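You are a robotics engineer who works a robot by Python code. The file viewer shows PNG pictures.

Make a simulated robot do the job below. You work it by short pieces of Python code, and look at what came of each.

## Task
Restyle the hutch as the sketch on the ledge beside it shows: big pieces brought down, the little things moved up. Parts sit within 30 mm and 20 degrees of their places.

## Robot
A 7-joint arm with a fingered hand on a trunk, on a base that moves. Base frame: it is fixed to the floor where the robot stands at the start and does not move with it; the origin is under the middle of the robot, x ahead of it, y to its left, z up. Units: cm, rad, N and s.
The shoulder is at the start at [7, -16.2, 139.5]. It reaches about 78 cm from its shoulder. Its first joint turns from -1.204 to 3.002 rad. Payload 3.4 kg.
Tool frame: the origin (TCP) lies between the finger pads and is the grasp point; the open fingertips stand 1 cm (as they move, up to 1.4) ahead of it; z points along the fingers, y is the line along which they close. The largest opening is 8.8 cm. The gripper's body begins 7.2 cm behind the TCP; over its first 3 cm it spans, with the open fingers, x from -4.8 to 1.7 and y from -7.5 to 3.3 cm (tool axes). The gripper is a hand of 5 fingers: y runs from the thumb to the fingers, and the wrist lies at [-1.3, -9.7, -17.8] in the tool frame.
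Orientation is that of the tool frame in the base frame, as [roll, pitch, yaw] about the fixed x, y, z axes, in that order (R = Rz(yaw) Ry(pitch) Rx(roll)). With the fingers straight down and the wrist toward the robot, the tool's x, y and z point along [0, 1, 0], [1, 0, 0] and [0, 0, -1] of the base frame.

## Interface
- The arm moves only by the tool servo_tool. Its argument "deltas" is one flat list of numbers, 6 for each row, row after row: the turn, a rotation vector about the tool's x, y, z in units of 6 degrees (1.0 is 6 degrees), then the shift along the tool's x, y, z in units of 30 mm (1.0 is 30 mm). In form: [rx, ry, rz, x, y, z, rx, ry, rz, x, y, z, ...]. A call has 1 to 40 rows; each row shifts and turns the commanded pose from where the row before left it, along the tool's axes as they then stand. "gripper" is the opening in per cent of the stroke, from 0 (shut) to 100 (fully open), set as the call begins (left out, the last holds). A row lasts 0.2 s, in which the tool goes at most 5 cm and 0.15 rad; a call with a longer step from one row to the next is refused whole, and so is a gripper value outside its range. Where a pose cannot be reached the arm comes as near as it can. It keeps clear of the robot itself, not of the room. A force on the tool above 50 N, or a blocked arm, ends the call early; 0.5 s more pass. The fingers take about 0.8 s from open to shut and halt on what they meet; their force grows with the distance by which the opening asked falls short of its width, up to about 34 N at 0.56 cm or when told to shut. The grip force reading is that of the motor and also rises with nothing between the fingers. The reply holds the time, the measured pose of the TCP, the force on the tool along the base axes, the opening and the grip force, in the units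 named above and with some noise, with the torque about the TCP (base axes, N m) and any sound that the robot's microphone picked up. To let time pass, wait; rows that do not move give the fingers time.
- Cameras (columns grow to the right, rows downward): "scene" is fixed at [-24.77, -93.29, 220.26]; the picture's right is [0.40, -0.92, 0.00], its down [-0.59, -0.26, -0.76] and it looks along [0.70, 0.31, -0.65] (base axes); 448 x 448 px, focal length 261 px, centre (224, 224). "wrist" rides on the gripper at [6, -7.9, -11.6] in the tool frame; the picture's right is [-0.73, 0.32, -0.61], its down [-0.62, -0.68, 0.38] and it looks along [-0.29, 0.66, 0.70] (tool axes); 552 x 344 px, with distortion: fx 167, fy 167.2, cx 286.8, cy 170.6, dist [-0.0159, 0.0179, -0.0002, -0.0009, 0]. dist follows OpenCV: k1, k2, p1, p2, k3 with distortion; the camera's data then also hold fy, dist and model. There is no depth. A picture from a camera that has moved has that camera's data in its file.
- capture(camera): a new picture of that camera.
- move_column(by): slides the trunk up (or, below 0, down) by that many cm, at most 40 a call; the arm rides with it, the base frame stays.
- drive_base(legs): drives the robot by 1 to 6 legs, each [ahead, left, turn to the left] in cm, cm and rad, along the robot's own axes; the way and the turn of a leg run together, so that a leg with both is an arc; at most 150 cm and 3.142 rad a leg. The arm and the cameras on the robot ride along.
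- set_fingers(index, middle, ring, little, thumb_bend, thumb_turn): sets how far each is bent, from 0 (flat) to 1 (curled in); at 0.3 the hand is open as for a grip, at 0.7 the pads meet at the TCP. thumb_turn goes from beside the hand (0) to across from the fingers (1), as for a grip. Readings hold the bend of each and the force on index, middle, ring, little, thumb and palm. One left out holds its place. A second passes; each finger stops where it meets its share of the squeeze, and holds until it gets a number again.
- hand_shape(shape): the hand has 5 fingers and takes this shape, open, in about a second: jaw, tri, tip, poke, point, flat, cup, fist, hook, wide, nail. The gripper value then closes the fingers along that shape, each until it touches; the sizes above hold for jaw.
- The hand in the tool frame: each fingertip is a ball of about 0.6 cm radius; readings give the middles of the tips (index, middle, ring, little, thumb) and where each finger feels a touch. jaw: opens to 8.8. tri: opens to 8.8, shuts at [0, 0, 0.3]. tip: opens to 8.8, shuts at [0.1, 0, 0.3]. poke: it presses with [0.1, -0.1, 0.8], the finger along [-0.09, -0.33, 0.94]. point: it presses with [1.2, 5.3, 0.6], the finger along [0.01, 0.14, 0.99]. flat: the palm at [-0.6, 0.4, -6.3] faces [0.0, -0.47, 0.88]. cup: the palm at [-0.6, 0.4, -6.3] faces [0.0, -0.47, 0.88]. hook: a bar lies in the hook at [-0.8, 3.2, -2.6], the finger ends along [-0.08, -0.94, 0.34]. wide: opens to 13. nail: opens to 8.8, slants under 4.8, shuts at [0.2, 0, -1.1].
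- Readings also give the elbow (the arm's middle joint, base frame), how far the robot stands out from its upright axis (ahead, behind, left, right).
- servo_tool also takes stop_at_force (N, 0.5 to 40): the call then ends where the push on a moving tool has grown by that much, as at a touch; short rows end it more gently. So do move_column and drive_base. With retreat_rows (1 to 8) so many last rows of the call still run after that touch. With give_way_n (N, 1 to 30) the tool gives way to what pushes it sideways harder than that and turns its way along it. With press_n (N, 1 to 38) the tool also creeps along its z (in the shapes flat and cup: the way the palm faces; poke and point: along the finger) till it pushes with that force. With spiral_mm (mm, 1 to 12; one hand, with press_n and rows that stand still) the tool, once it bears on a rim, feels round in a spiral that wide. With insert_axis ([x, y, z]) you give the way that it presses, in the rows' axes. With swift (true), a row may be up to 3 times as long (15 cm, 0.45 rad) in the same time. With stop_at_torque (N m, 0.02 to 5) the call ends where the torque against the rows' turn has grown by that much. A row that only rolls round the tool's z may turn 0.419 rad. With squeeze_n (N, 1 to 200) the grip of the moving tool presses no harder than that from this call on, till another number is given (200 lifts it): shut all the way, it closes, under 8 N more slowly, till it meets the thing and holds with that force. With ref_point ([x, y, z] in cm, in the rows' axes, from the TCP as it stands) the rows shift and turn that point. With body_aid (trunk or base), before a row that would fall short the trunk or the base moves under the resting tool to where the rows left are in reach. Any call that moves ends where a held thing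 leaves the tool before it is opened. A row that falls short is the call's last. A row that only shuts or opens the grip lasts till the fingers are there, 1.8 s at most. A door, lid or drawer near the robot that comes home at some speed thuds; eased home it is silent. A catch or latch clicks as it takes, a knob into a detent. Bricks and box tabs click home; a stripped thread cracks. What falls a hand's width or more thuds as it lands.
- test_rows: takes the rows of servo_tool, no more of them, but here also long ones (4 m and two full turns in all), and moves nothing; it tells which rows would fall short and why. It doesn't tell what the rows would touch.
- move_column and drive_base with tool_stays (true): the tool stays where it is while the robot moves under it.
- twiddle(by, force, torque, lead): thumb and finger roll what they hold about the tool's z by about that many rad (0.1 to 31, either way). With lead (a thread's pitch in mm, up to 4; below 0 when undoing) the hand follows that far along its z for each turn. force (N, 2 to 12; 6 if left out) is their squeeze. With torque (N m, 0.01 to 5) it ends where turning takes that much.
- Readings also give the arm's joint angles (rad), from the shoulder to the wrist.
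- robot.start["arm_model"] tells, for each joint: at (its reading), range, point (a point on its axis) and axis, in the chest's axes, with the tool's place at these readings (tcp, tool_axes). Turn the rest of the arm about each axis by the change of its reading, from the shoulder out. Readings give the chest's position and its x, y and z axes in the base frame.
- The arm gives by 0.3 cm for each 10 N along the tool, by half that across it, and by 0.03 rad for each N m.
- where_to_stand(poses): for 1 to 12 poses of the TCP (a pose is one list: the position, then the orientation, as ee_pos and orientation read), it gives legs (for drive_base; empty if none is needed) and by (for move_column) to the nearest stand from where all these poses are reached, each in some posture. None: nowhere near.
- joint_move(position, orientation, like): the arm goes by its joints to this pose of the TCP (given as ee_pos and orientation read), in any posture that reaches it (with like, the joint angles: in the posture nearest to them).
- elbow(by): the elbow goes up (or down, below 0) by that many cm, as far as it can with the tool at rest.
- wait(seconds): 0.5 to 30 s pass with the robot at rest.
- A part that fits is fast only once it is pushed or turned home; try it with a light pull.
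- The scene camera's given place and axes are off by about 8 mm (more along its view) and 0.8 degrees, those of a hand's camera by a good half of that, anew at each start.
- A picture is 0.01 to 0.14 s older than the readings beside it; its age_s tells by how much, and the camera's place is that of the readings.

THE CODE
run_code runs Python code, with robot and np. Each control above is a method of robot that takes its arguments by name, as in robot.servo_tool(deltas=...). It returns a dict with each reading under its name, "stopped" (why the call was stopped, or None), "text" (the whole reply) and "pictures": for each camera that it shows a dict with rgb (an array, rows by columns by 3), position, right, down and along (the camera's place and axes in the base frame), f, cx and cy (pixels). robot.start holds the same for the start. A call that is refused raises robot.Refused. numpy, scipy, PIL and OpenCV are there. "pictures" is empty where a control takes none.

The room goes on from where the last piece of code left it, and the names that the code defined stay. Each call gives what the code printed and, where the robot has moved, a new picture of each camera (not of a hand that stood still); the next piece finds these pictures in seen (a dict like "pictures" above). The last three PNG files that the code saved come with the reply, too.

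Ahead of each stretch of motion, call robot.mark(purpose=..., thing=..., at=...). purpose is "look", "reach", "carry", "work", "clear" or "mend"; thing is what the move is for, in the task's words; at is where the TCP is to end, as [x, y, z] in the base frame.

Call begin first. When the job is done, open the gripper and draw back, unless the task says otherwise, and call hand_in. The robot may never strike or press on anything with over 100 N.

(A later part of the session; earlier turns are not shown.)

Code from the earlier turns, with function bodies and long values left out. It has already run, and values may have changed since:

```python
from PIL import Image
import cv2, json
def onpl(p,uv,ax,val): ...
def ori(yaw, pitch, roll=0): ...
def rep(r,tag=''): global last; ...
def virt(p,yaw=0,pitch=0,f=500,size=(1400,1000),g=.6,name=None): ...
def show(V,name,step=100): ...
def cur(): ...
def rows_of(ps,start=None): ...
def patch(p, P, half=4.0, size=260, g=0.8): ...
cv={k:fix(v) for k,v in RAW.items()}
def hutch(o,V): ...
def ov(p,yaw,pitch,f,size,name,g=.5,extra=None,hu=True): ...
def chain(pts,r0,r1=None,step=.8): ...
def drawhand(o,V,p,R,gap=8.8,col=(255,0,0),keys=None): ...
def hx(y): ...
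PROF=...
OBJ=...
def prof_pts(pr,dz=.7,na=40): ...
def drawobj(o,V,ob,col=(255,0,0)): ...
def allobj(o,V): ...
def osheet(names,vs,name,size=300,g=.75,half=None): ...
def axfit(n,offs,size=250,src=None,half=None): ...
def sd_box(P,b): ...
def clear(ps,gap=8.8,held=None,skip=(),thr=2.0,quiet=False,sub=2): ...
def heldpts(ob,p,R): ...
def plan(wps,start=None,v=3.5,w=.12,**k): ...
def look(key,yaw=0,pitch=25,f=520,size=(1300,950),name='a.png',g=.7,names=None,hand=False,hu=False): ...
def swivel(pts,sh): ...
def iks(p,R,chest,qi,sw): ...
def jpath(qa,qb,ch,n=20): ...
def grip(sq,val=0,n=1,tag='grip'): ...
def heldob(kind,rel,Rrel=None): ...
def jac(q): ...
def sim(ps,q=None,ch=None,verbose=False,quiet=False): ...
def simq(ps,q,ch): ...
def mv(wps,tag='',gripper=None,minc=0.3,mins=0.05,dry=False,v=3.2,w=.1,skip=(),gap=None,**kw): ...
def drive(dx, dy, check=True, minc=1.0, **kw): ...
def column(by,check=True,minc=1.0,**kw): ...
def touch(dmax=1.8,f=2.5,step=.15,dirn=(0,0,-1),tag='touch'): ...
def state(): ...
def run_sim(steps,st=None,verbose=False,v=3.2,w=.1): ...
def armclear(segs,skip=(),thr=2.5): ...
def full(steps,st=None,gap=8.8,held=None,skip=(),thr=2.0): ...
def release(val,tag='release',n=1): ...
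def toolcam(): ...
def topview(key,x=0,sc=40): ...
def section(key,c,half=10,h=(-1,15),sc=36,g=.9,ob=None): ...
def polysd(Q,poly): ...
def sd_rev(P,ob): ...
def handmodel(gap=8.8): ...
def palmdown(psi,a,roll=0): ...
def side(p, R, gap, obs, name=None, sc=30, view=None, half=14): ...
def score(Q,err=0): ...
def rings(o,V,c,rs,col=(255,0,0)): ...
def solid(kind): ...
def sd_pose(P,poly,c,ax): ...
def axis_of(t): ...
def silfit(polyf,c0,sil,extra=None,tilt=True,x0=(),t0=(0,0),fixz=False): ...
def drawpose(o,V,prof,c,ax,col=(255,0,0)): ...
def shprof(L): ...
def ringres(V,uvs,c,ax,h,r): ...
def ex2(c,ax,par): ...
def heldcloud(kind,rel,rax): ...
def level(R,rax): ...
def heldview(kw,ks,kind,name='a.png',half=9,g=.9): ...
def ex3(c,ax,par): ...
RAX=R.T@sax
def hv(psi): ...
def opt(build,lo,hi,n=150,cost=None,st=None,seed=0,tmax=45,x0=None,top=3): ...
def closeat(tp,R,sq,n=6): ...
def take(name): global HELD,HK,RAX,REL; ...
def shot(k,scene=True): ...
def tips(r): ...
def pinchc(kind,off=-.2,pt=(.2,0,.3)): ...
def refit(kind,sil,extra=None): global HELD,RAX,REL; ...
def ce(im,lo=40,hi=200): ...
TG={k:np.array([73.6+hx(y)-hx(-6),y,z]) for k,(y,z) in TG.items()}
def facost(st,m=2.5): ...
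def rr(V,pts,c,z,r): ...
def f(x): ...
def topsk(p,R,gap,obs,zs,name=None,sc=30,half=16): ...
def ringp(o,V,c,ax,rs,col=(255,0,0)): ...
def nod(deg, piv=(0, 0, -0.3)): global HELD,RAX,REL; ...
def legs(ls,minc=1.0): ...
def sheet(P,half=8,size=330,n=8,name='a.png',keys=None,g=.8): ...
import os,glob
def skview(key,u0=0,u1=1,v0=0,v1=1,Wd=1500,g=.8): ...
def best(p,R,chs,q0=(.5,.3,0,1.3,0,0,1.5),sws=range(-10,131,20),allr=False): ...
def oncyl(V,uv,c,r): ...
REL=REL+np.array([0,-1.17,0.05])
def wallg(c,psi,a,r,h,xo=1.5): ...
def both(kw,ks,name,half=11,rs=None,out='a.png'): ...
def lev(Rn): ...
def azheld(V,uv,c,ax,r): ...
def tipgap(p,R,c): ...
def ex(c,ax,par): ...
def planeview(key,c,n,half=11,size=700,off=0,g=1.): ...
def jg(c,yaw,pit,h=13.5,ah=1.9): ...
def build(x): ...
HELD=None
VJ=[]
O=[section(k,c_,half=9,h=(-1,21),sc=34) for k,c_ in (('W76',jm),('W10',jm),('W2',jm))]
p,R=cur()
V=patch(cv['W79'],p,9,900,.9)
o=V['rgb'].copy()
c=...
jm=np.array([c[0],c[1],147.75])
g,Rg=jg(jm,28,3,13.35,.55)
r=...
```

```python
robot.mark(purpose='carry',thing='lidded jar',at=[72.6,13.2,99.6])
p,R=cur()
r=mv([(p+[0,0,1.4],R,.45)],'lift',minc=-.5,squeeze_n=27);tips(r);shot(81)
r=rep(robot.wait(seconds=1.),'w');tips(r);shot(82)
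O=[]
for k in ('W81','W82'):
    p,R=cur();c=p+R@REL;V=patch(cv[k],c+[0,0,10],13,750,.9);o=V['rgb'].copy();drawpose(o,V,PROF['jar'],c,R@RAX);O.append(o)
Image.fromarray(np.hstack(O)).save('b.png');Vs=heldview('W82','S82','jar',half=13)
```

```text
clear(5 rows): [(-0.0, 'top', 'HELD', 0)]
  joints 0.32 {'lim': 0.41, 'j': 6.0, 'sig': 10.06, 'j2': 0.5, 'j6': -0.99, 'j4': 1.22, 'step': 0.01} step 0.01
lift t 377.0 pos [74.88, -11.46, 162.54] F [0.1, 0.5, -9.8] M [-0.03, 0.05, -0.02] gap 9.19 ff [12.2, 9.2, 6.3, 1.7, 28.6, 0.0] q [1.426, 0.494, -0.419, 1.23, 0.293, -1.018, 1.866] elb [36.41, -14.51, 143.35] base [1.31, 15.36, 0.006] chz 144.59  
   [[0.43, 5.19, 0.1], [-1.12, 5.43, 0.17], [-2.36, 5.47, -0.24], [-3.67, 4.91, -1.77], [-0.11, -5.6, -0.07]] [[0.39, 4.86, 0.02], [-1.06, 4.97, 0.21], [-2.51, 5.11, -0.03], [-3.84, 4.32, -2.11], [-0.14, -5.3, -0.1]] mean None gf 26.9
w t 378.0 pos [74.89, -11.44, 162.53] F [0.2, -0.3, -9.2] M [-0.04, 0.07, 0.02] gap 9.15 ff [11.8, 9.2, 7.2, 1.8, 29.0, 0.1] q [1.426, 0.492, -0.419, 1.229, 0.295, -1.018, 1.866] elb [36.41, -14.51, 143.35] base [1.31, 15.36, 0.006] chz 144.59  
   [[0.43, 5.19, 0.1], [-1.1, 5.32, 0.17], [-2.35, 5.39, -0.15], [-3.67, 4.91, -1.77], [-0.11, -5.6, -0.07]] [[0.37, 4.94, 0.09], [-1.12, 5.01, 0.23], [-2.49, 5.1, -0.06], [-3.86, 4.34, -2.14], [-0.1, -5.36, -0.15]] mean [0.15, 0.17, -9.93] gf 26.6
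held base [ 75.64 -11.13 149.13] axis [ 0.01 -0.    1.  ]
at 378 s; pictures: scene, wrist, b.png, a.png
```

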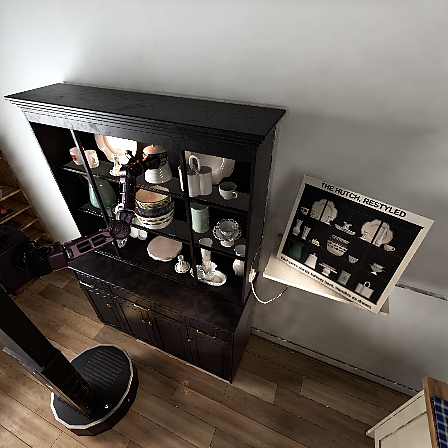

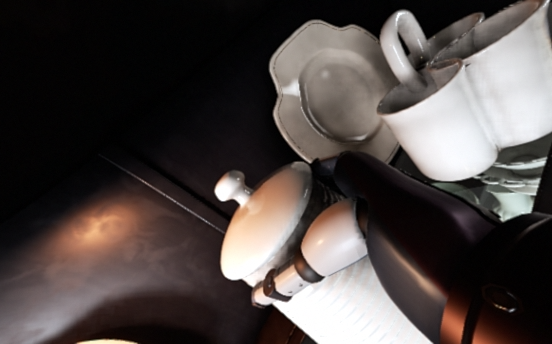

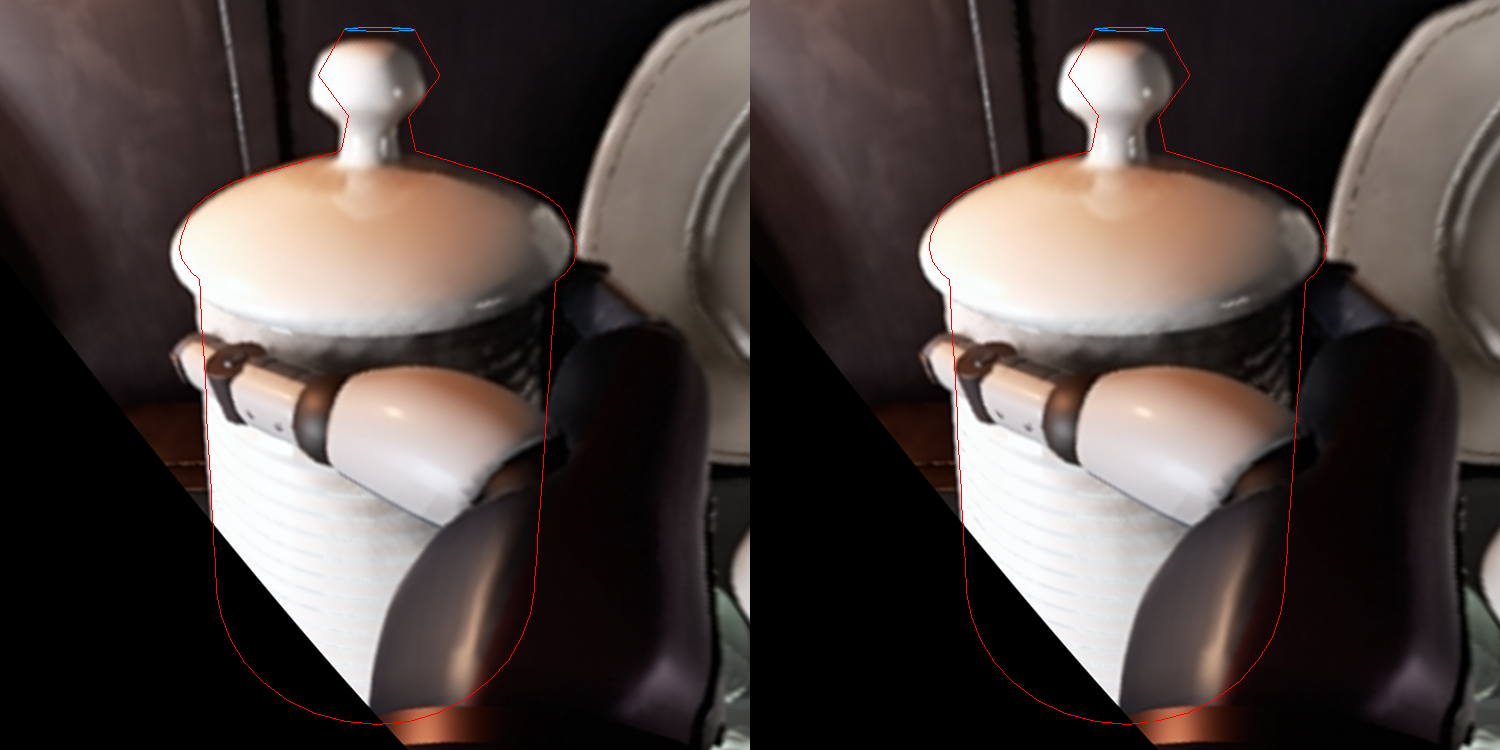

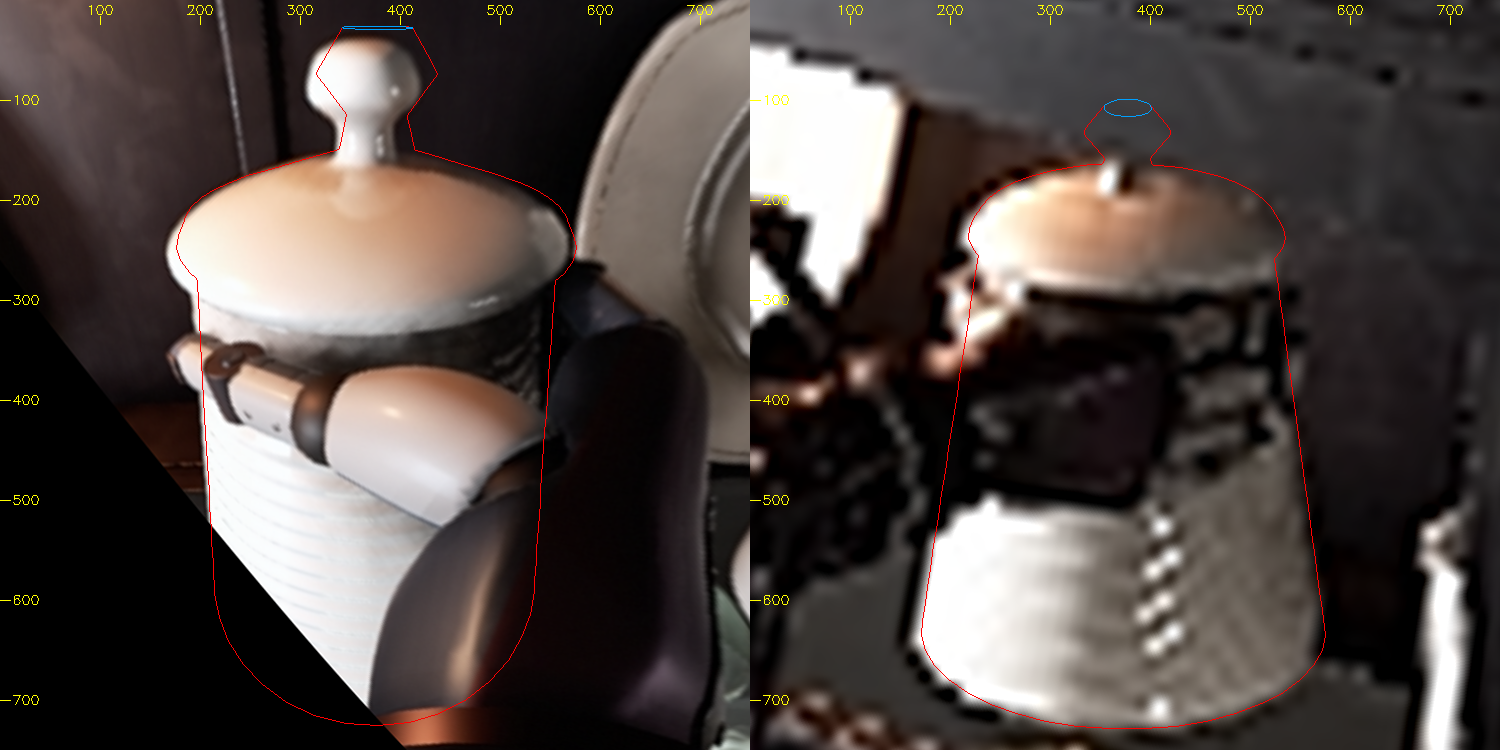

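```python
def shift(k1,k2,box):
    x0,y0,x1,y1=box;a=cv2.cvtColor(np.uint8(np.clip(cv[k1]['rgb'],0,255)),cv2.COLOR_RGB2GRAY).astype(np.float32);b=cv2.cvtColor(np.uint8(np.clip(cv[k2]['rgb'],0,255)),cv2.COLOR_RGB2GRAY).astype(np.float32)
    M=np.array([[1,0,x0],[0,1,y0]],np.float32);cc,M=cv2.findTransformECC(a[y0:y1,x0:x1],b,M,cv2.MOTION_TRANSLATION,(3,100,1e-6),None,3);return (M[:,2]-[x0,y0]).round(2),round(cc,3)
print(shift('W81','W82',(208,165,255,210)),shift('W81','W82',(215,225,260,282)),shift('W80','W81',(208,165,255,210)))
p0,R0=cur();TJ=TG['jar']
def build(x):
    bx,by,cz,e1,e2,y1,z1,x1=x
    Rt=ori(13,3);t=TJ-Rt@REL
    S=[('arm',[(p0+[-4,-.5,.5],R0),((x1,y1,160),ori(24,3))]),('base',[bx-1.3,by-15.4,0])]
    if abs(e1)>3: S+=[('elbow',e1)]
    S+=[('arm',[((x1+bx-1.3,11.5,z1),ori(18,3))]),('base',[0,0,cz-144.6])]
    return S+[('arm',[((56,11.5,101.8),Rt),((65,11.8,101.3),Rt),(t+[0,0,1.3],Rt),(t,Rt)])]
x=opt(build,[-6,28,104,-10,0,-14,134,52],[0,42,118,0,1,-4,146,58],n=150,cost=lambda x,s:.02*(abs(x[3])>3)+max(0,x[7]+x[0]-1.3-50)*.05,tmax=45)
s=full(build(x),gap=9.4,held=HELD)
```

```text
(array([-0.15,  0.31]), 0.999) (array([0.03, 0.22]), 1.0) (array([0.91, 3.75]), 0.997)
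-0.097 [ -6.   37.5 111.3  -1.4   0.9 -14.  138.5  57.3] -0.1 {'lim': -0.1, 'j': 6.0, 'sig': 6.56, 'j2': 0.82, 'j6': -0.7, 'j4': 0.99, 'step': 0.2} [ 0.93  0.25 -0.45  0.99 -0.68 -0.7   2.67]
-0.099 [ -6.   35.6 111.   -0.8   0.7 -14.  138.5  57.4] -0.09 {'lim': -0.09, 'j': 6.0, 'sig': 6.88, 'j2': 0.81, 'j6': -0.75, 'j4': 1.0, 'step': 0.2} [ 0.95  0.24 -0.5   1.   -0.68 -0.75  2.7 ]
-0.1 [ -6.   38.6 110.   -1.2   0.9 -14.  137.7  57.2] -0.1 {'lim': -0.1, 'j': 6.0, 'sig': 6.81, 'j2': 0.82, 'j6': -0.69, 'j4': 1.01, 'step': 0.19} [ 0.94  0.27 -0.42  1.01 -0.63 -0.69  2.6 ]
150 tries
 arm {'lim': -0.1, 'j': 6.0, 'sig': 10.14, 'j2': 0.81, 'j6': -1.02, 'j4': 1.23, 'step': 0.16} err 0 step 0.16 end [ 1.09  0.81 -0.2   2.09  0.41 -1.51  2.08] sw 35
 arm {'lim': -0.1, 'j': 6.0, 'sig': 10.82, 'j2': 0.82, 'j6': -1.25, 'j4': 2.09, 'step': 0.11} err 0 step 0.11 end [ 0.39  0.7  -0.25  2.26 -0.23 -1.25  2.38] sw 43
 arm {'lim': 0.16, 'j': 6.0, 'sig': 6.56, 'j2': 0.7, 'j6': -0.7, 'j4': 0.99, 'step': 0.2} err 0 step 0.2 end [ 0.93  0.25 -0.45  0.99 -0.68 -0.7   2.67] sw 30
score -0.1 {'lim': -0.1, 'j': 6.0, 'sig': 6.56, 'j2': 0.82, 'j6': -0.7, 'j4': 0.99, 'step': 0.2}
clear(8 rows): [(-0.9, 'top', 'HELD', 5.5)]
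clear(9 rows): [(0.0, 'top', 'HELD', 0)]
clear(9 rows): []
clear(13 rows): []
clear(10 rows): [(-0.3, 'floor', 'HELD', 9), (1.7, 'relish', 'HELD', 9)]
forearm: []
at 378 s; pictures: none, as the robot has not moved
```

```python
def build(x):
    bx,by,cz,e1,e2,y1,z1,yw=x
    Rt=ori(14,3);t=TJ-Rt@REL;D=np.array([bx-1.3,by-15.4,0])
    S=[('elbow',e1)] if abs(e1)>2 else []
    S+=[('arm',[(p0+[-4,-.5,.7],R0),((54.5,-13,163),ori(yw,3)),((54,-13,156),ori(yw,3)),((54,y1,z1),ori(20,3))]),('base',D)]
    if abs(e2)>3: S+=[('elbow',e2)]
    S+=[('base',[0,0,cz-144.6])]
    return S+[('arm',[((56,11.5,102),Rt),((65,11.8,101.5),Rt),(t+[0,0,1.3],Rt),(t,Rt)])]
x=opt(build,[-5,24,104,4,-12,-14,134,28],[1,42,118,16,1,-4,146,40],n=170,cost=lambda x,s:.02*(abs(x[4])>3)+max(0,x[5]+x[1]-15.4-12)*.05,tmax=50)
s=full(build(x),gap=9.4,held=HELD)
```

```text
0.049 [ -4.6  34.  114.8   4.  -11.3 -14.  146.   38.7] 0.07 {'lim': 0.07, 'j': 7.0, 'sig': 6.96, 'j2': 1.43, 'j6': -0.76, 'j4': 1.04, 'step': 0.2} [ 0.87  0.25 -0.56  1.04 -0.74 -0.76  2.81]
0.049 [ -3.8  35.3 114.    4.  -10.4 -14.  146.   38.2] 0.07 {'lim': 0.07, 'j': 7.0, 'sig': 7.65, 'j2': 1.43, 'j6': -0.79, 'j4': 1.12, 'step': 0.19} [ 0.86  0.31 -0.58  1.12 -0.67 -0.79  2.77]
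0.049 [ -5.   39.3 114.7   4.   -9.  -14.  146.   37.9] 0.07 {'lim': 0.07, 'j': 7.0, 'sig': 6.39, 'j2': 1.43, 'j6': -0.67, 'j4': 1.0, 'step': 0.19} [ 0.89  0.35 -0.57  1.   -0.68 -0.67  2.84]
170 tries
 elbow [ 1.61  0.67 -0.92  1.22  0.48 -0.9   2.19] sw 57
 arm {'lim': 0.07, 'j': 7.0, 'sig': 8.38, 'j2': 1.43, 'j6': -0.9, 'j4': 1.22, 'step': 0.19} err 0 step 0.19 end [ 1.03  1.36 -0.92  2.37  0.1  -1.29  2.93] sw 81
 elbow [ 0.48  0.97 -0.14  2.37  0.11 -1.34  2.43] sw 52
 arm {'lim': 0.07, 'j': 6.0, 'sig': 6.96, 'j2': 0.97, 'j6': -0.76, 'j4': 1.04, 'step': 0.2} err 0 step 0.2 end [ 0.87  0.25 -0.56  1.04 -0.74 -0.76  2.81] sw 35
score 0.07 {'lim': 0.07, 'j': 7.0, 'sig': 6.96, 'j2': 1.43, 'j6': -0.76, 'j4': 1.04, 'step': 0.2}
clear(14 rows): [(1.3, 'top', 'HELD', 0), (1.6, 'o:bowls', 'HELD', 12)]
clear(8 rows): [(1.7, 'o:bowls', 'HELD', 0.5)]
clear(11 rows): []
clear(13 rows): [(-0.3, 'floor', 'HELD', 12), (1.7, 'relish', 'HELD', 12)]
forearm: []
at 378 s; pictures: none, as the robot has not moved
```

```python
def build(x):
    bx,by,cz,y1,z1,yw,yt=x
    Rt=ori(yt,3);t=TJ-Rt@REL;dx=bx-1.3;xa=54.3-dx
    S=[('arm',[(p0+[-2,-.3,.7],R0),((xa,y1,163),ori(yw,3))]),('base',[dx,0,0]),('base',[0,by-15.4,0]),('arm',[((54.3,11.3,z1),ori(22,3))]),('base',[0,0,cz-144.6])]
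    return S+[('arm',[((57,11.5,102),ori(18,3)),((65,11.8,101.5),Rt),(t+[0,0,1.3],Rt),(t,Rt)])]
x=opt(build,[-11,28,100,-14,134,28,14],[-6,38,112,-9,146,40,17],n=150,cost=lambda x,s:max(0,x[3]+x[1]-15.4-11.5)*.05,tmax=45)
s=full(build(x),gap=9.4,held=HELD)
```

```text
0.162 [ -6.   38.  103.1 -14.  142.6  38.2  14.3] 0.16 {'lim': 0.16, 'j': 6.0, 'sig': 8.49, 'j2': 0.8, 'j6': -0.79, 'j4': 1.11, 'step': 0.17} [ 1.03  0.28 -0.39  1.11 -0.44 -0.79  2.38]
0.16 [ -6.   38.  103.5 -13.9 144.3  40.   14. ] 0.16 {'lim': 0.18, 'j': 6.0, 'sig': 8.41, 'j2': 0.8, 'j6': -0.79, 'j4': 1.1, 'step': 0.17} [ 1.03  0.28 -0.4   1.1  -0.46 -0.79  2.4 ]
0.16 [ -6.   38.  104.1 -14.  143.5  38.7  14. ] 0.16 {'lim': 0.17, 'j': 6.0, 'sig': 8.26, 'j2': 0.8, 'j6': -0.77, 'j4': 1.1, 'step': 0.17} [ 1.02  0.27 -0.39  1.1  -0.47 -0.77  2.41]
150 tries
 arm {'lim': 0.16, 'j': 6.0, 'sig': 10.14, 'j2': 0.8, 'j6': -1.02, 'j4': 1.23, 'step': 0.13} err 0 step 0.13 end [ 1.21  0.8  -0.21  1.76  0.7  -1.25  1.83] sw 29
 arm {'lim': 0.16, 'j': 6.0, 'sig': 11.8, 'j2': 0.8, 'j6': -1.17, 'j4': 1.76, 'step': 0.12} err 0 step 0.12 end [ 0.57  0.65 -0.21  2.1  -0.04 -1.17  2.22] sw 38
 arm {'lim': 0.23, 'j': 6.0, 'sig': 8.49, 'j2': 0.65, 'j6': -0.79, 'j4': 1.11, 'step': 0.17} err 0 step 0.17 end [ 1.03  0.28 -0.39  1.11 -0.44 -0.79  2.38] sw 27
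score 0.16 {'lim': 0.16, 'j': 6.0, 'sig': 8.49, 'j2': 0.8, 'j6': -0.79, 'j4': 1.11, 'step': 0.17}
clear(7 rows): [(1.4, 'top', 'HELD', 0)]
clear(4 rows): [(1.6, 'top', 'HELD', 0)]
clear(9 rows): []
clear(9 rows): []
clear(15 rows): [(1.3, 'floor', 'HELD', 14)]
clear(9 rows): [(-0.3, 'floor', 'HELD', 8), (1.7, 'relish', 'HELD', 8)]
forearm: []
at 378 s; pictures: none, as the robot has not moved
```

```python
x=[-6,38,105.1,-14,142,38,14.3];S=build(x)
r=mv(S[0][1],'out',v=2.6);tips(r)
r=legs([(-7.3,0),(0,22.6)])
r=mv(S[3][1],'down');tips(r)
shot(83,False);print(shift('W82','W83',(215,225,260,282)))
r=column(-39.5);tips(r)
shot(84);print(shift('W82','W84',(215,225,260,282)))
Vs=heldview('W84','S84','jar',half=14)
look('W84',yaw=0,pitch=25,f=480,name='b.png',names=['stand','bowl'],hu=True)
```

```text
clear(8 rows): [(1.4, 'top', 'HELD', 0)]
  joints 0.16 {'lim': 0.16, 'j': 6.0, 'sig': 10.14, 'j2': 0.79, 'j6': -1.02, 'j4': 1.23, 'step': 0.11} step 0.11
out t 380.1 pos [61.05, -14.17, 163.46] F [-0.1, -3.4, -0.6] M [-0.04, -0.03, -0.06] gap 2.15 ff [0.7, 3.1, 0.0, 0.0, 0.1, 0.0] q [1.215, 0.829, -0.225, 1.773, 0.71, -1.23, 1.852] elb [29.52, -22.99, 139.93] base [1.31, 15.36, 0.006] chz 144.67  
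  off by [-0.55 -0.17  0.46] 0.8
   [[0.51, 2.08, 0.45], [-0.98, 2.88, 0.3], [-2.29, 4.03, 0.35], [-3.56, 4.88, -1.72], [0.18, -0.9, 0.29]] [[0.88, 2.03, 0.49], [-1.33, 2.73, 1.02], None, None, None] mean None gf 15.4
clear(17 rows): [(2.2, 'top', 'HELD', 1)]
drive t 382.0 pos [61.07, -14.27, 163.12] F [-0.6, -2.7, -1.2] M [0.02, -0.03, 0.0] gap 1.05 ff [0.0, 0.0, 0.0, 0.1, 0.0, 0.0] q [1.211, 0.831, -0.223, 1.777, 0.712, -1.234, 1.855] elb [30.02, -22.66, 139.88] base [1.31, 15.35, 0.006] chz 144.66 STOP stopped in leg 1: the held thing left the tool; the commanded pose is now the measured one
clear(13 rows): [(-1.0, 'top', 'HELD', 1.5), (-0.4, 'o:bowls', 'HELD', 6.5)]
  joints -0.42 {'lim': -0.42, 'j': 6.0, 'sig': 11.67, 'j2': 0.83, 'j6': -1.23, 'j4': 1.78, 'step': 0.13} step 0.13
Traceback (most recent call last):
  File "code149", line 4, in <module>
    r=mv(S[3][1],'down');tips(r)
  File "code35", line 9, in mv
    assert s[0]>mins,'joint margin'
           ^^^^^^^^^
AssertionError: joint margin
at 382 s; pictures: scene, wrist
```

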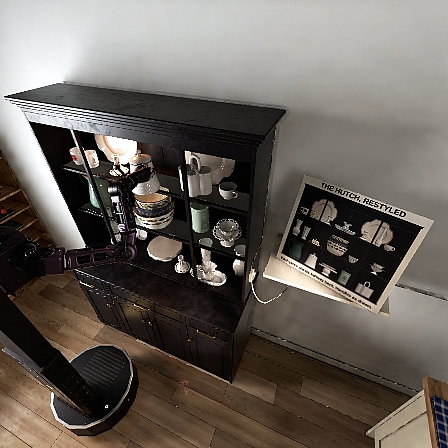

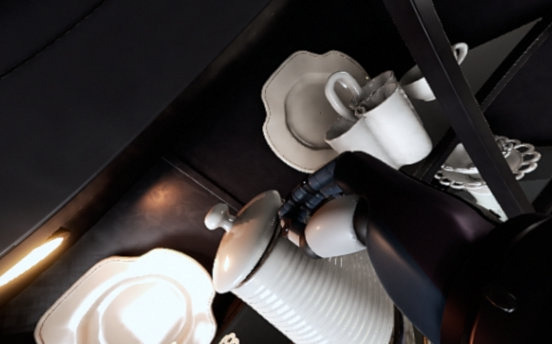

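```python
print(last['text'][:1500])
HELD=None
shot(83)
V1=virt(cv['W83'],10,30,520,(1200,1000),.8);show(V1,'a.png')
V2=patch(cv['S83'],[68,-11,156],22,1000,.8);o=V2['rgb'].copy();hutch(o,V2);show(dict(V2,rgb=o),'b.png')
```

```text
clock: 382.0
ee_pos: [61.07, -14.27, 163.12]
orientation: [3.022, -1.528, 0.784]
force: [-0.6, -2.7, -1.2]
moment: [0.02, -0.03, 0.0]
finger_gap: 1.05
gripper_force: 18.9
shape: wide
bend: [0.71, 0.71, 0.36, 0.29, 0.81, 1.0]
finger forces: [0.0, 0.0, 0.0, 0.1, 0.0, 0.0]
fingertips: [[0.4, 0.41, 0.19], [-0.84, 0.42, 0.06], [-2.34, 4.38, 0.1], [-3.56, 4.88, -1.72], [-0.02, -0.14, -0.15]]
joint angles: [1.211, 0.831, -0.223, 1.777, 0.712, -1.234, 1.855]
elbow: [30.02, -22.66, 139.88]
trunk travel left (down, up): [-93.3, 0.7]
robot x, y, heading: [1.31, 15.35, 0.006]
stands out: [62.8, 26.1, 26.1, 46.3]
chest position: [1.55, 14.84, 144.66]
chest axes: [[1.0, 0.0092, -0.0002], [-0.0092, 1.0, 0.0029], [0.0002, -0.0029, 1.0]]
stopped in leg 1: the held thing left the tool; the commanded pose is now the measured one
at 383 s; pictures: a.png, b.png
```

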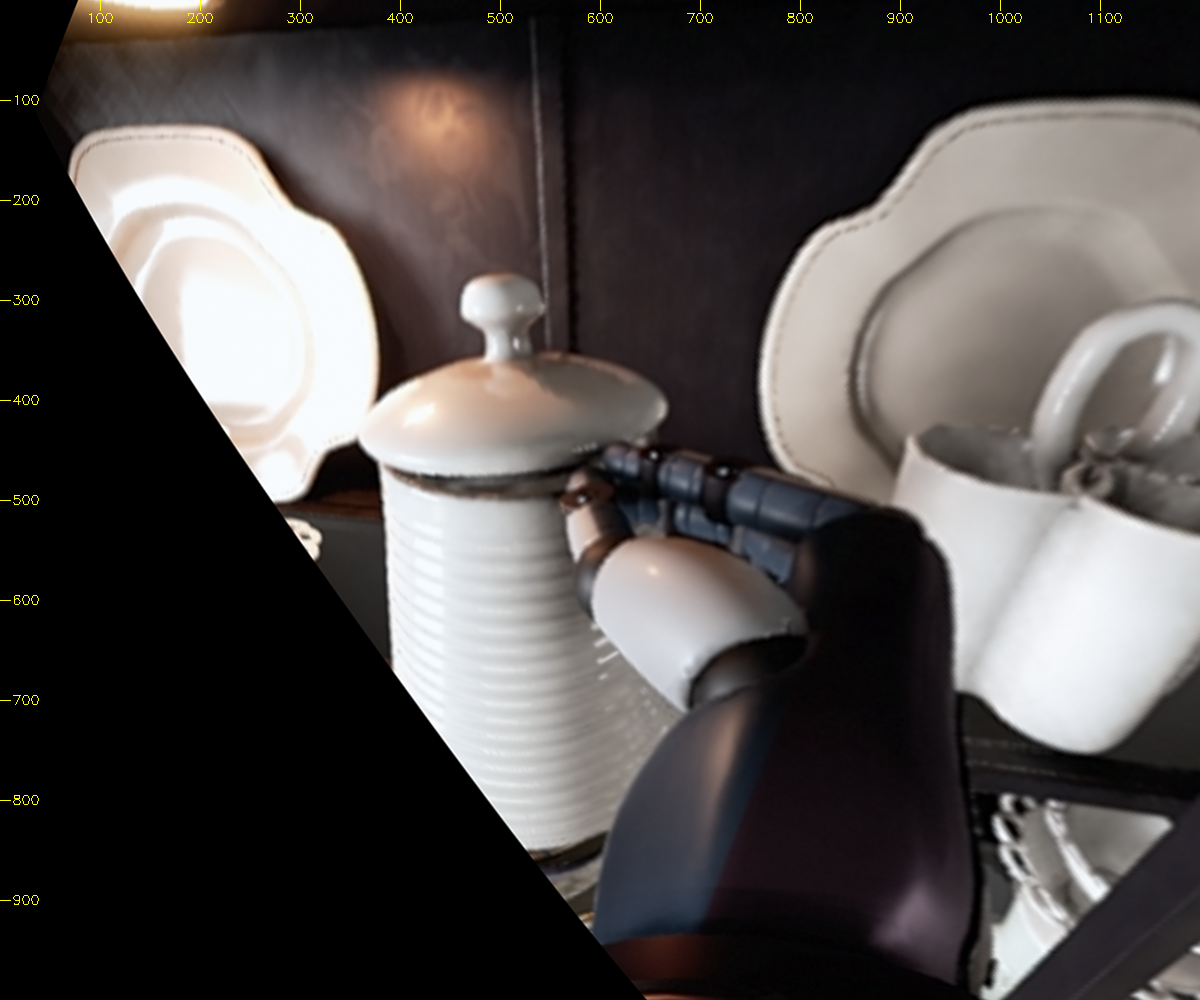

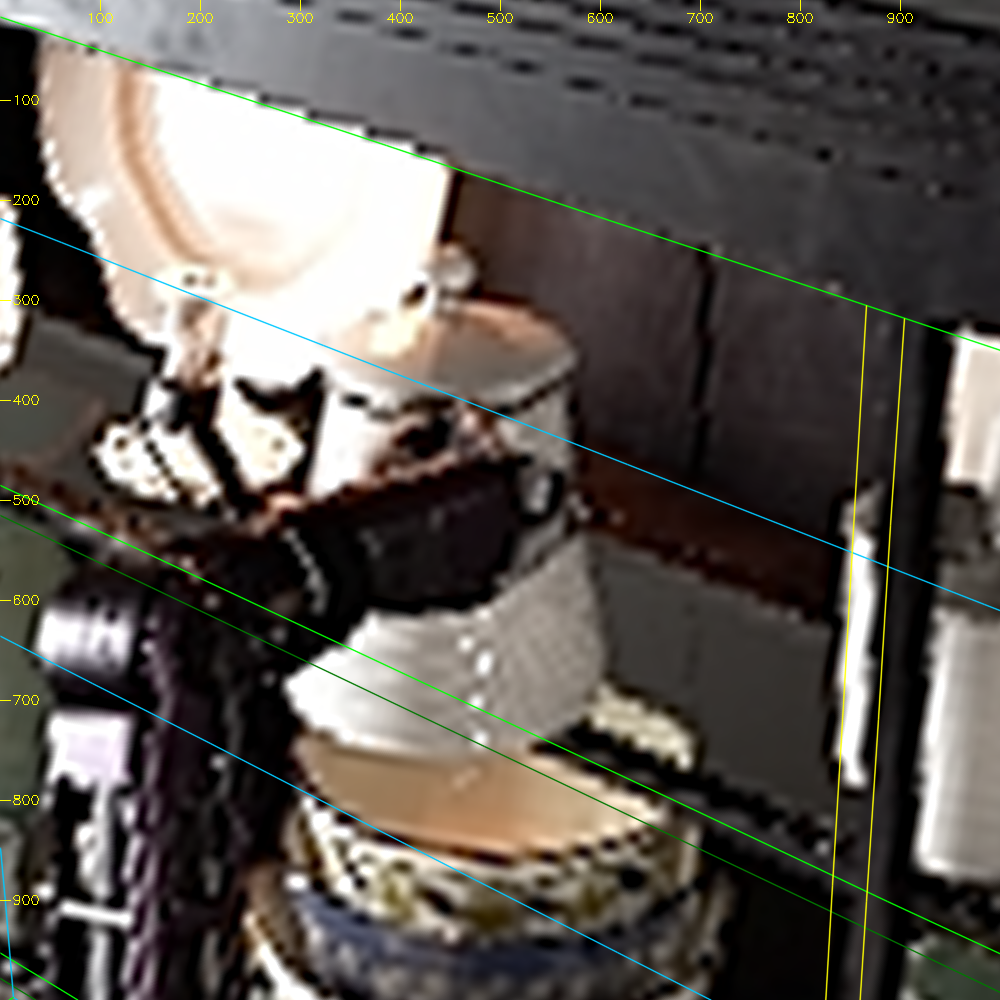

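```python
PROF['jarb']=[(0,7.2),(14.9,5.0),(15.1,5.0)]
c,ax,_=silfit(lambda x:solid('jarb'),[67.5,-11,147.75],[(V1,[(383,490),(388,580),(391,655),(540,850),(600,836),(684,706)],1.),(V2,[(318,430),(308,495),(286,690),(340,738),(420,762),(490,758),(578,480),(592,570),(608,660)],.5)],tilt=True)
c2_,_,_=silfit(lambda x:solid('jarb'),[67.5,-11,147.75],[(V1,[(383,490),(388,580),(391,655),(540,850),(600,836),(684,706)],1.),(V2,[(318,430),(308,495),(286,690),(340,738),(420,762),(490,758),(578,480),(592,570),(608,660)],.5)],tilt=False,fixz=True)
PROF['lid']=[(0,5.0),(.35,5.4),(.8,5.1),(2.2,1),(3.1,.75),(4,1.45),(4.9,.8)]
cl,al,_=silfit(lambda x:solid('lid'),c2_+[0,0,15.2],[(V1,[(358,437),(380,400),(430,368),(600,358),(668,405),(461,303),(543,298),(500,274),(485,345),(530,340),(420,472),(500,477)],1.),(V2,[(577,355),(520,305),(472,270),(450,245)],.4)])
o=V1['rgb'].copy();drawpose(o,V1,PROF['jarb'],c2_,[0,0,1]);drawpose(o,V1,PROF['lid'],cl,al,(0,255,0));show(dict(V1,rgb=o),'a.png')
o=V2['rgb'].copy();drawpose(o,V2,PROF['jarb'],c2_,[0,0,1]);drawpose(o,V2,PROF['lid'],cl,al,(0,255,0));show(dict(V2,rgb=o),'b.png')
print('shelf front edge',onpl(V1,(1100,762),2,147.8),onpl(V1,(980,748),2,147.8));p,R=cur()
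print([round(float(np.linalg.norm((p+R@np.array(t_)-c2_)[:2])),2) for t_ in last['fingertips']],[round(float((p+R@np.array(t_))[2]-147.75),1) for t_ in last['fingertips']])
```

```text
fit c [ 65.11 -10.21 147.78] axis [0.02 0.01 1.  ] tilt 1.1 par [] rms 0.06
fit c [ 65.18 -10.17 147.75] axis [-0.  0.  1.] tilt 0.0 par [] rms 0.06
fit c [ 65.48  -9.9  163.21] axis [-0.03  0.04  1.  ] tilt 2.8 par [] rms 0.1
shelf front edge [ 66.23 -36.24 147.8 ] [ 66.04 -31.12 147.8 ]
[5.67, 5.85, 7.69, 9.46, 5.94] [15.8, 14.5, 13.1, 11.9, 15.4]
at 383 s; pictures: a.png, b.png
```

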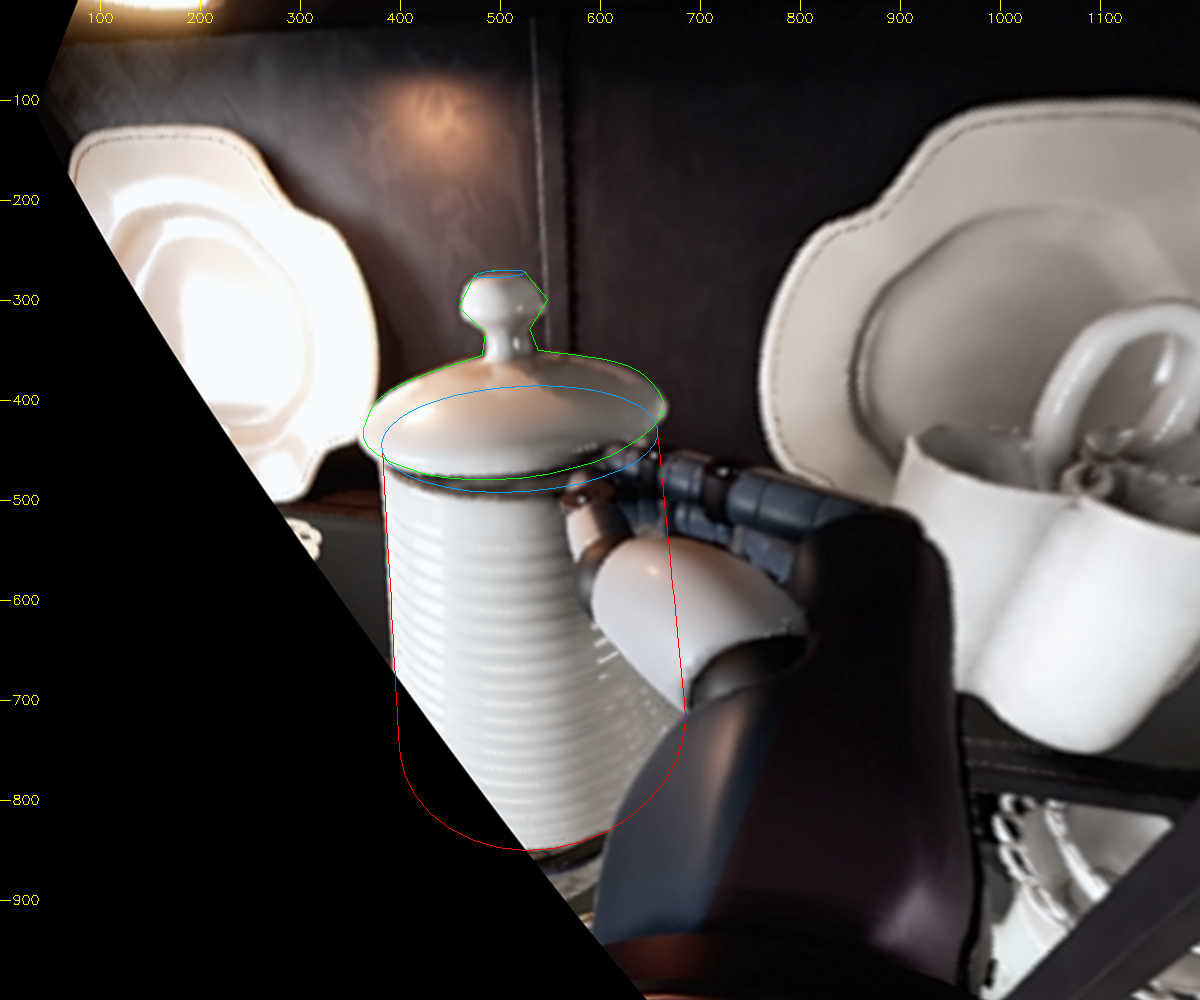

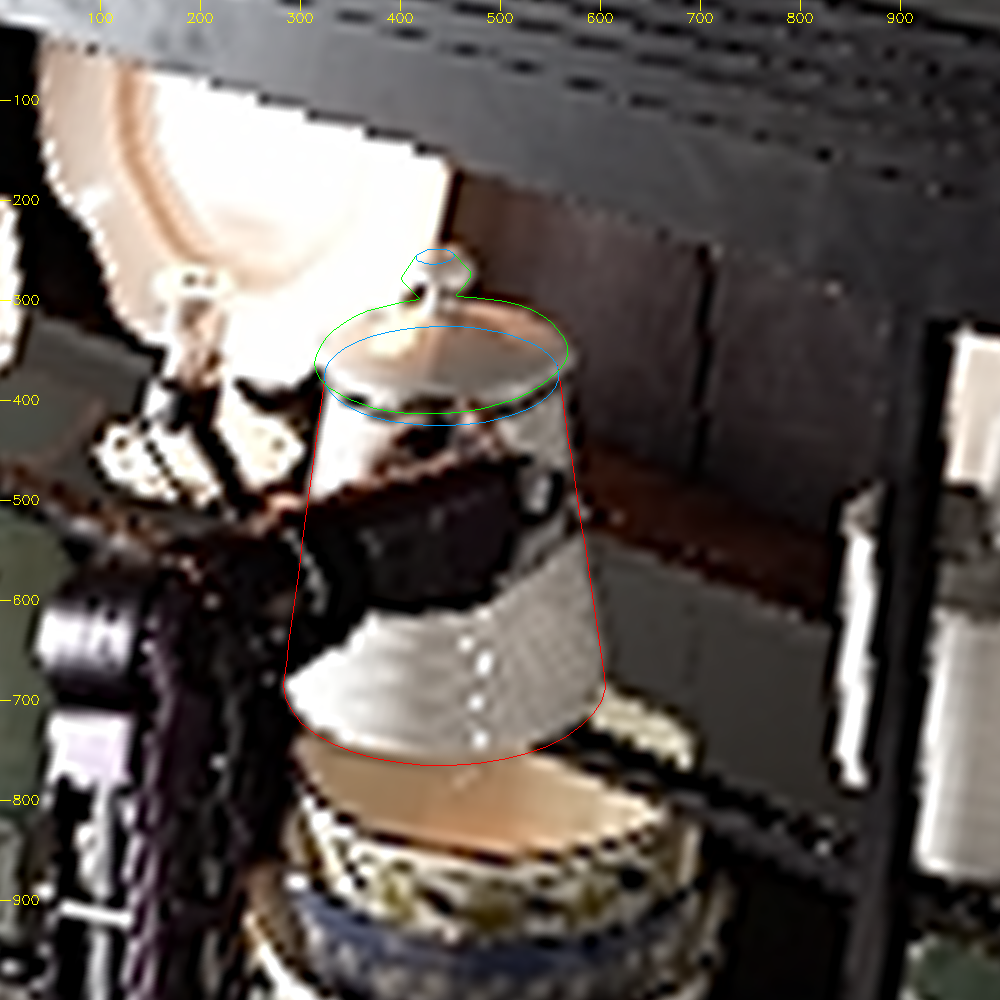

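```python
robot.mark(purpose='mend',thing='lidded jar',at=[64.2,-11.6,160.3])
p,R=cur();d=hv(41)
ps=[(p+d*a_+[0,0,-b_],R) for a_,b_ in ((.15,.3),(.4,.9),(.7,1.6),(1.1,2.3),(1.6,2.7),(2.2,2.8),(2.8,2.8),(3.4,2.8),(3.9,2.8),(4.2,2.8))]
Q,e=simq(ps,last['joint angles'],np.array(last['chest position']));print(score(Q,e))
r=rep(robot.servo_tool(deltas=rows_of(ps),stop_at_force=9),'push');tips(r)
shot(84)
V1=virt(cv['W84'],10,30,520,(1200,1000),.8);show(V1,'a.png')
V2=patch(cv['S84'],[68,-11,156],22,1000,.8);o=V2['rgb'].copy();hutch(o,V2);show(dict(V2,rgb=o),'b.png')
```

```text
(0.1797200000000001, {'lim': 0.18, 'j': 6.0, 'sig': 11.52, 'j2': 0.83, 'j6': -1.16, 'j4': 1.75, 'step': 0.02})
push t 385.6 pos [64.0, -11.55, 160.51] F [-2.2, -3.7, 2.5] M [-0.05, 0.04, 0.01] gap 0.01 ff [0.0, 0.0, 0.4, 0.0, 0.1, 0.0] q [1.164, 0.744, -0.265, 1.756, 0.595, -1.173, 1.88] elb [31.22, -20.84, 138.19] base [1.31, 15.36, 0.006] chz 144.78  
   [[0.6, -0.12, 0.18], [-1.01, 0.08, 0.17], [-2.31, 0.2, -0.07], [-3.52, 0.41, -0.95], [-0.13, 0.06, -0.04]] [None, None, [-2.55, 0.12, 0.7], None, None] mean None gf 27.0
at 386 s; pictures: scene, wrist, a.png, b.png
```

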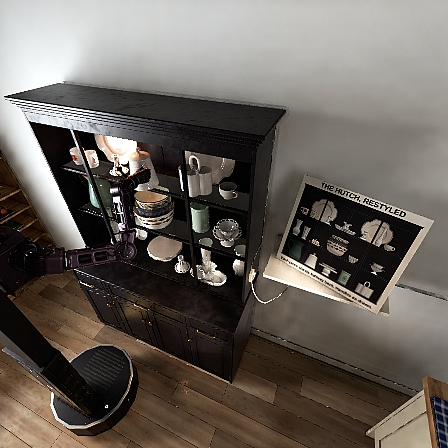

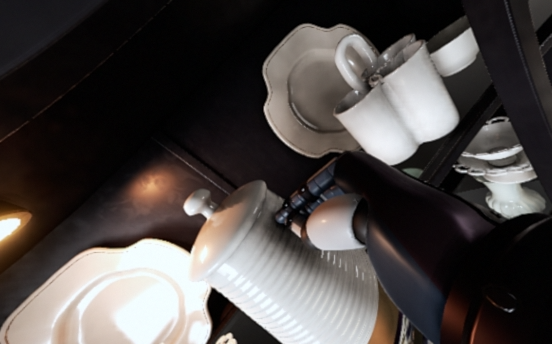

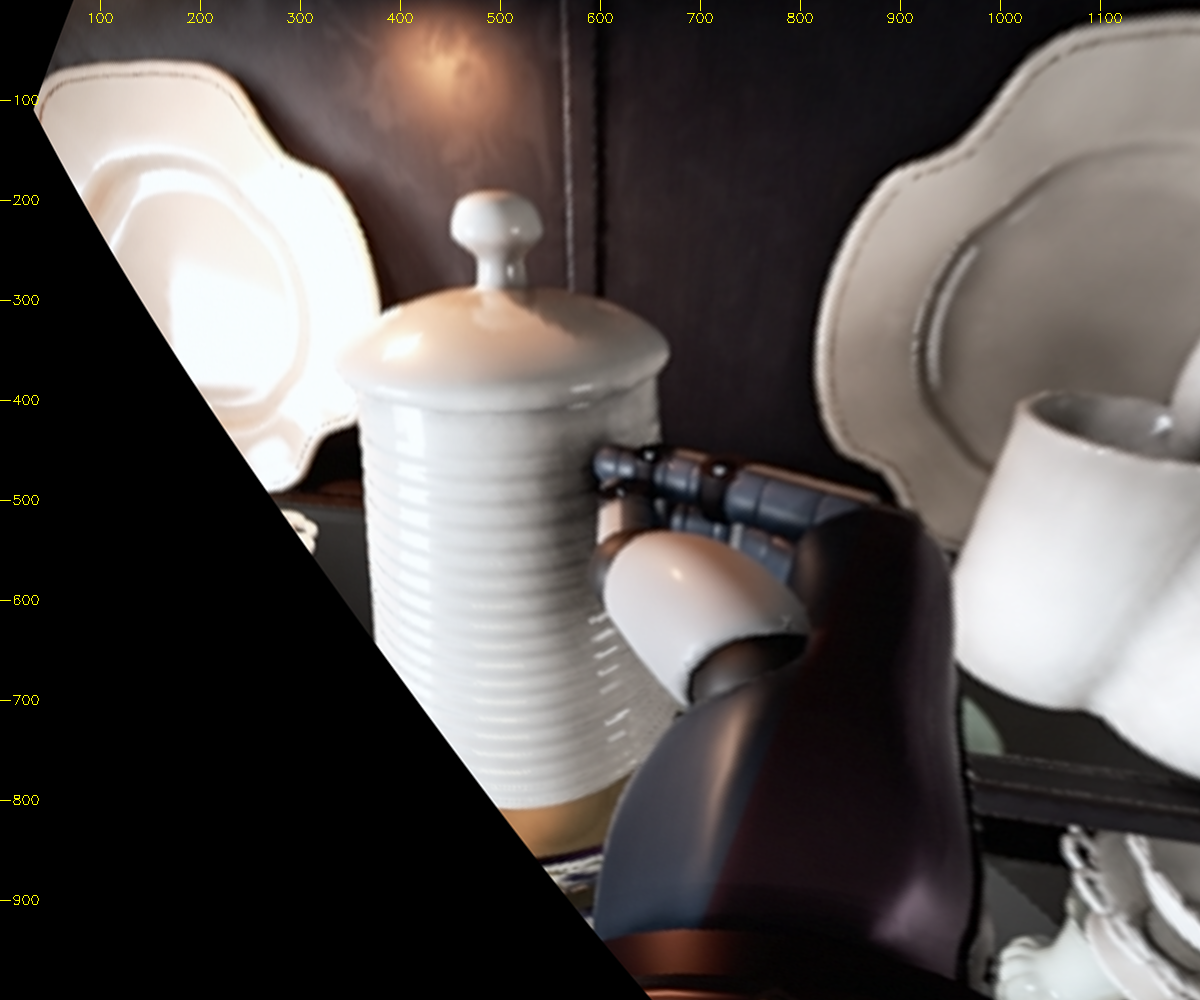

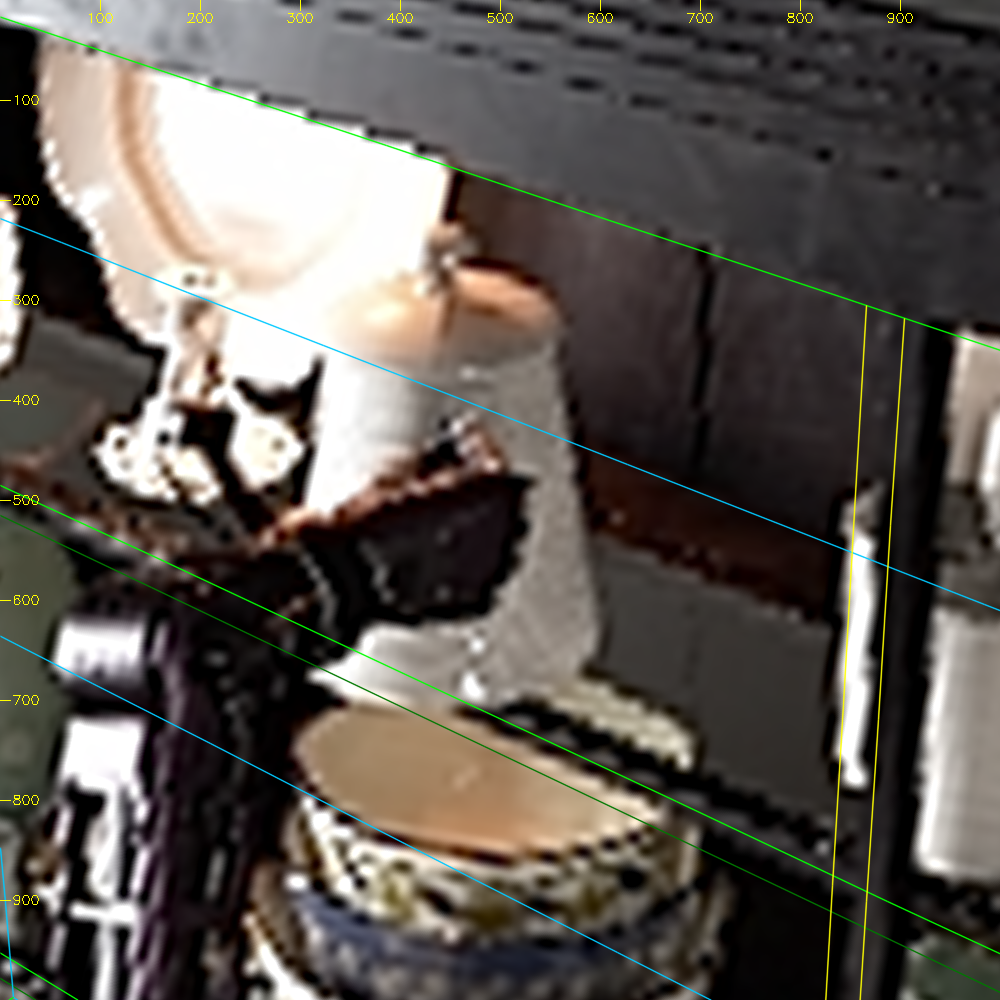

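```python
p,R=cur();d=hv(36)
ps=[(p+d*a_+[0,0,b_],R) for a_,b_ in ((.4,.2),(1.1,.3),(1.9,.3),(2.7,.3),(3.4,.3),(3.9,.3),(4.1,.3))]
r=rep(robot.servo_tool(deltas=rows_of(ps),stop_at_force=6),'push');tips(r)
shot(85)
V1=virt(cv['W85'],10,30,520,(1200,1000),.8);show(V1,'a.png')
V2=patch(cv['S85'],[68,-11,156],22,1000,.8);o=V2['rgb'].copy();hutch(o,V2);show(dict(V2,rgb=o),'b.png')
V3=virt(cv['W83'],20,-5,330,(1200,800),.55);o=V3['rgb'].copy();hutch(o,V3);show(dict(V3,rgb=o),'c.png')
```

```text
push t 387.8 pos [67.35, -9.33, 160.83] F [-2.4, -2.6, 0.2] M [-0.03, 0.05, -0.01] gap 0.01 ff [0.0, 0.0, 0.0, 0.0, 0.0, 0.0] q [1.237, 0.639, -0.328, 1.63, 0.52, -1.136, 1.862] elb [33.69, -18.42, 138.83] base [1.31, 15.35, 0.006] chz 144.78  
   [[0.6, -0.12, 0.18], [-1.01, 0.08, 0.17], [-2.31, 0.2, -0.07], [-3.52, 0.41, -0.95], [-0.24, 0.22, -0.14]] None mean None gf 27.5
at 388 s; pictures: scene, wrist, a.png, b.png, c.png
```

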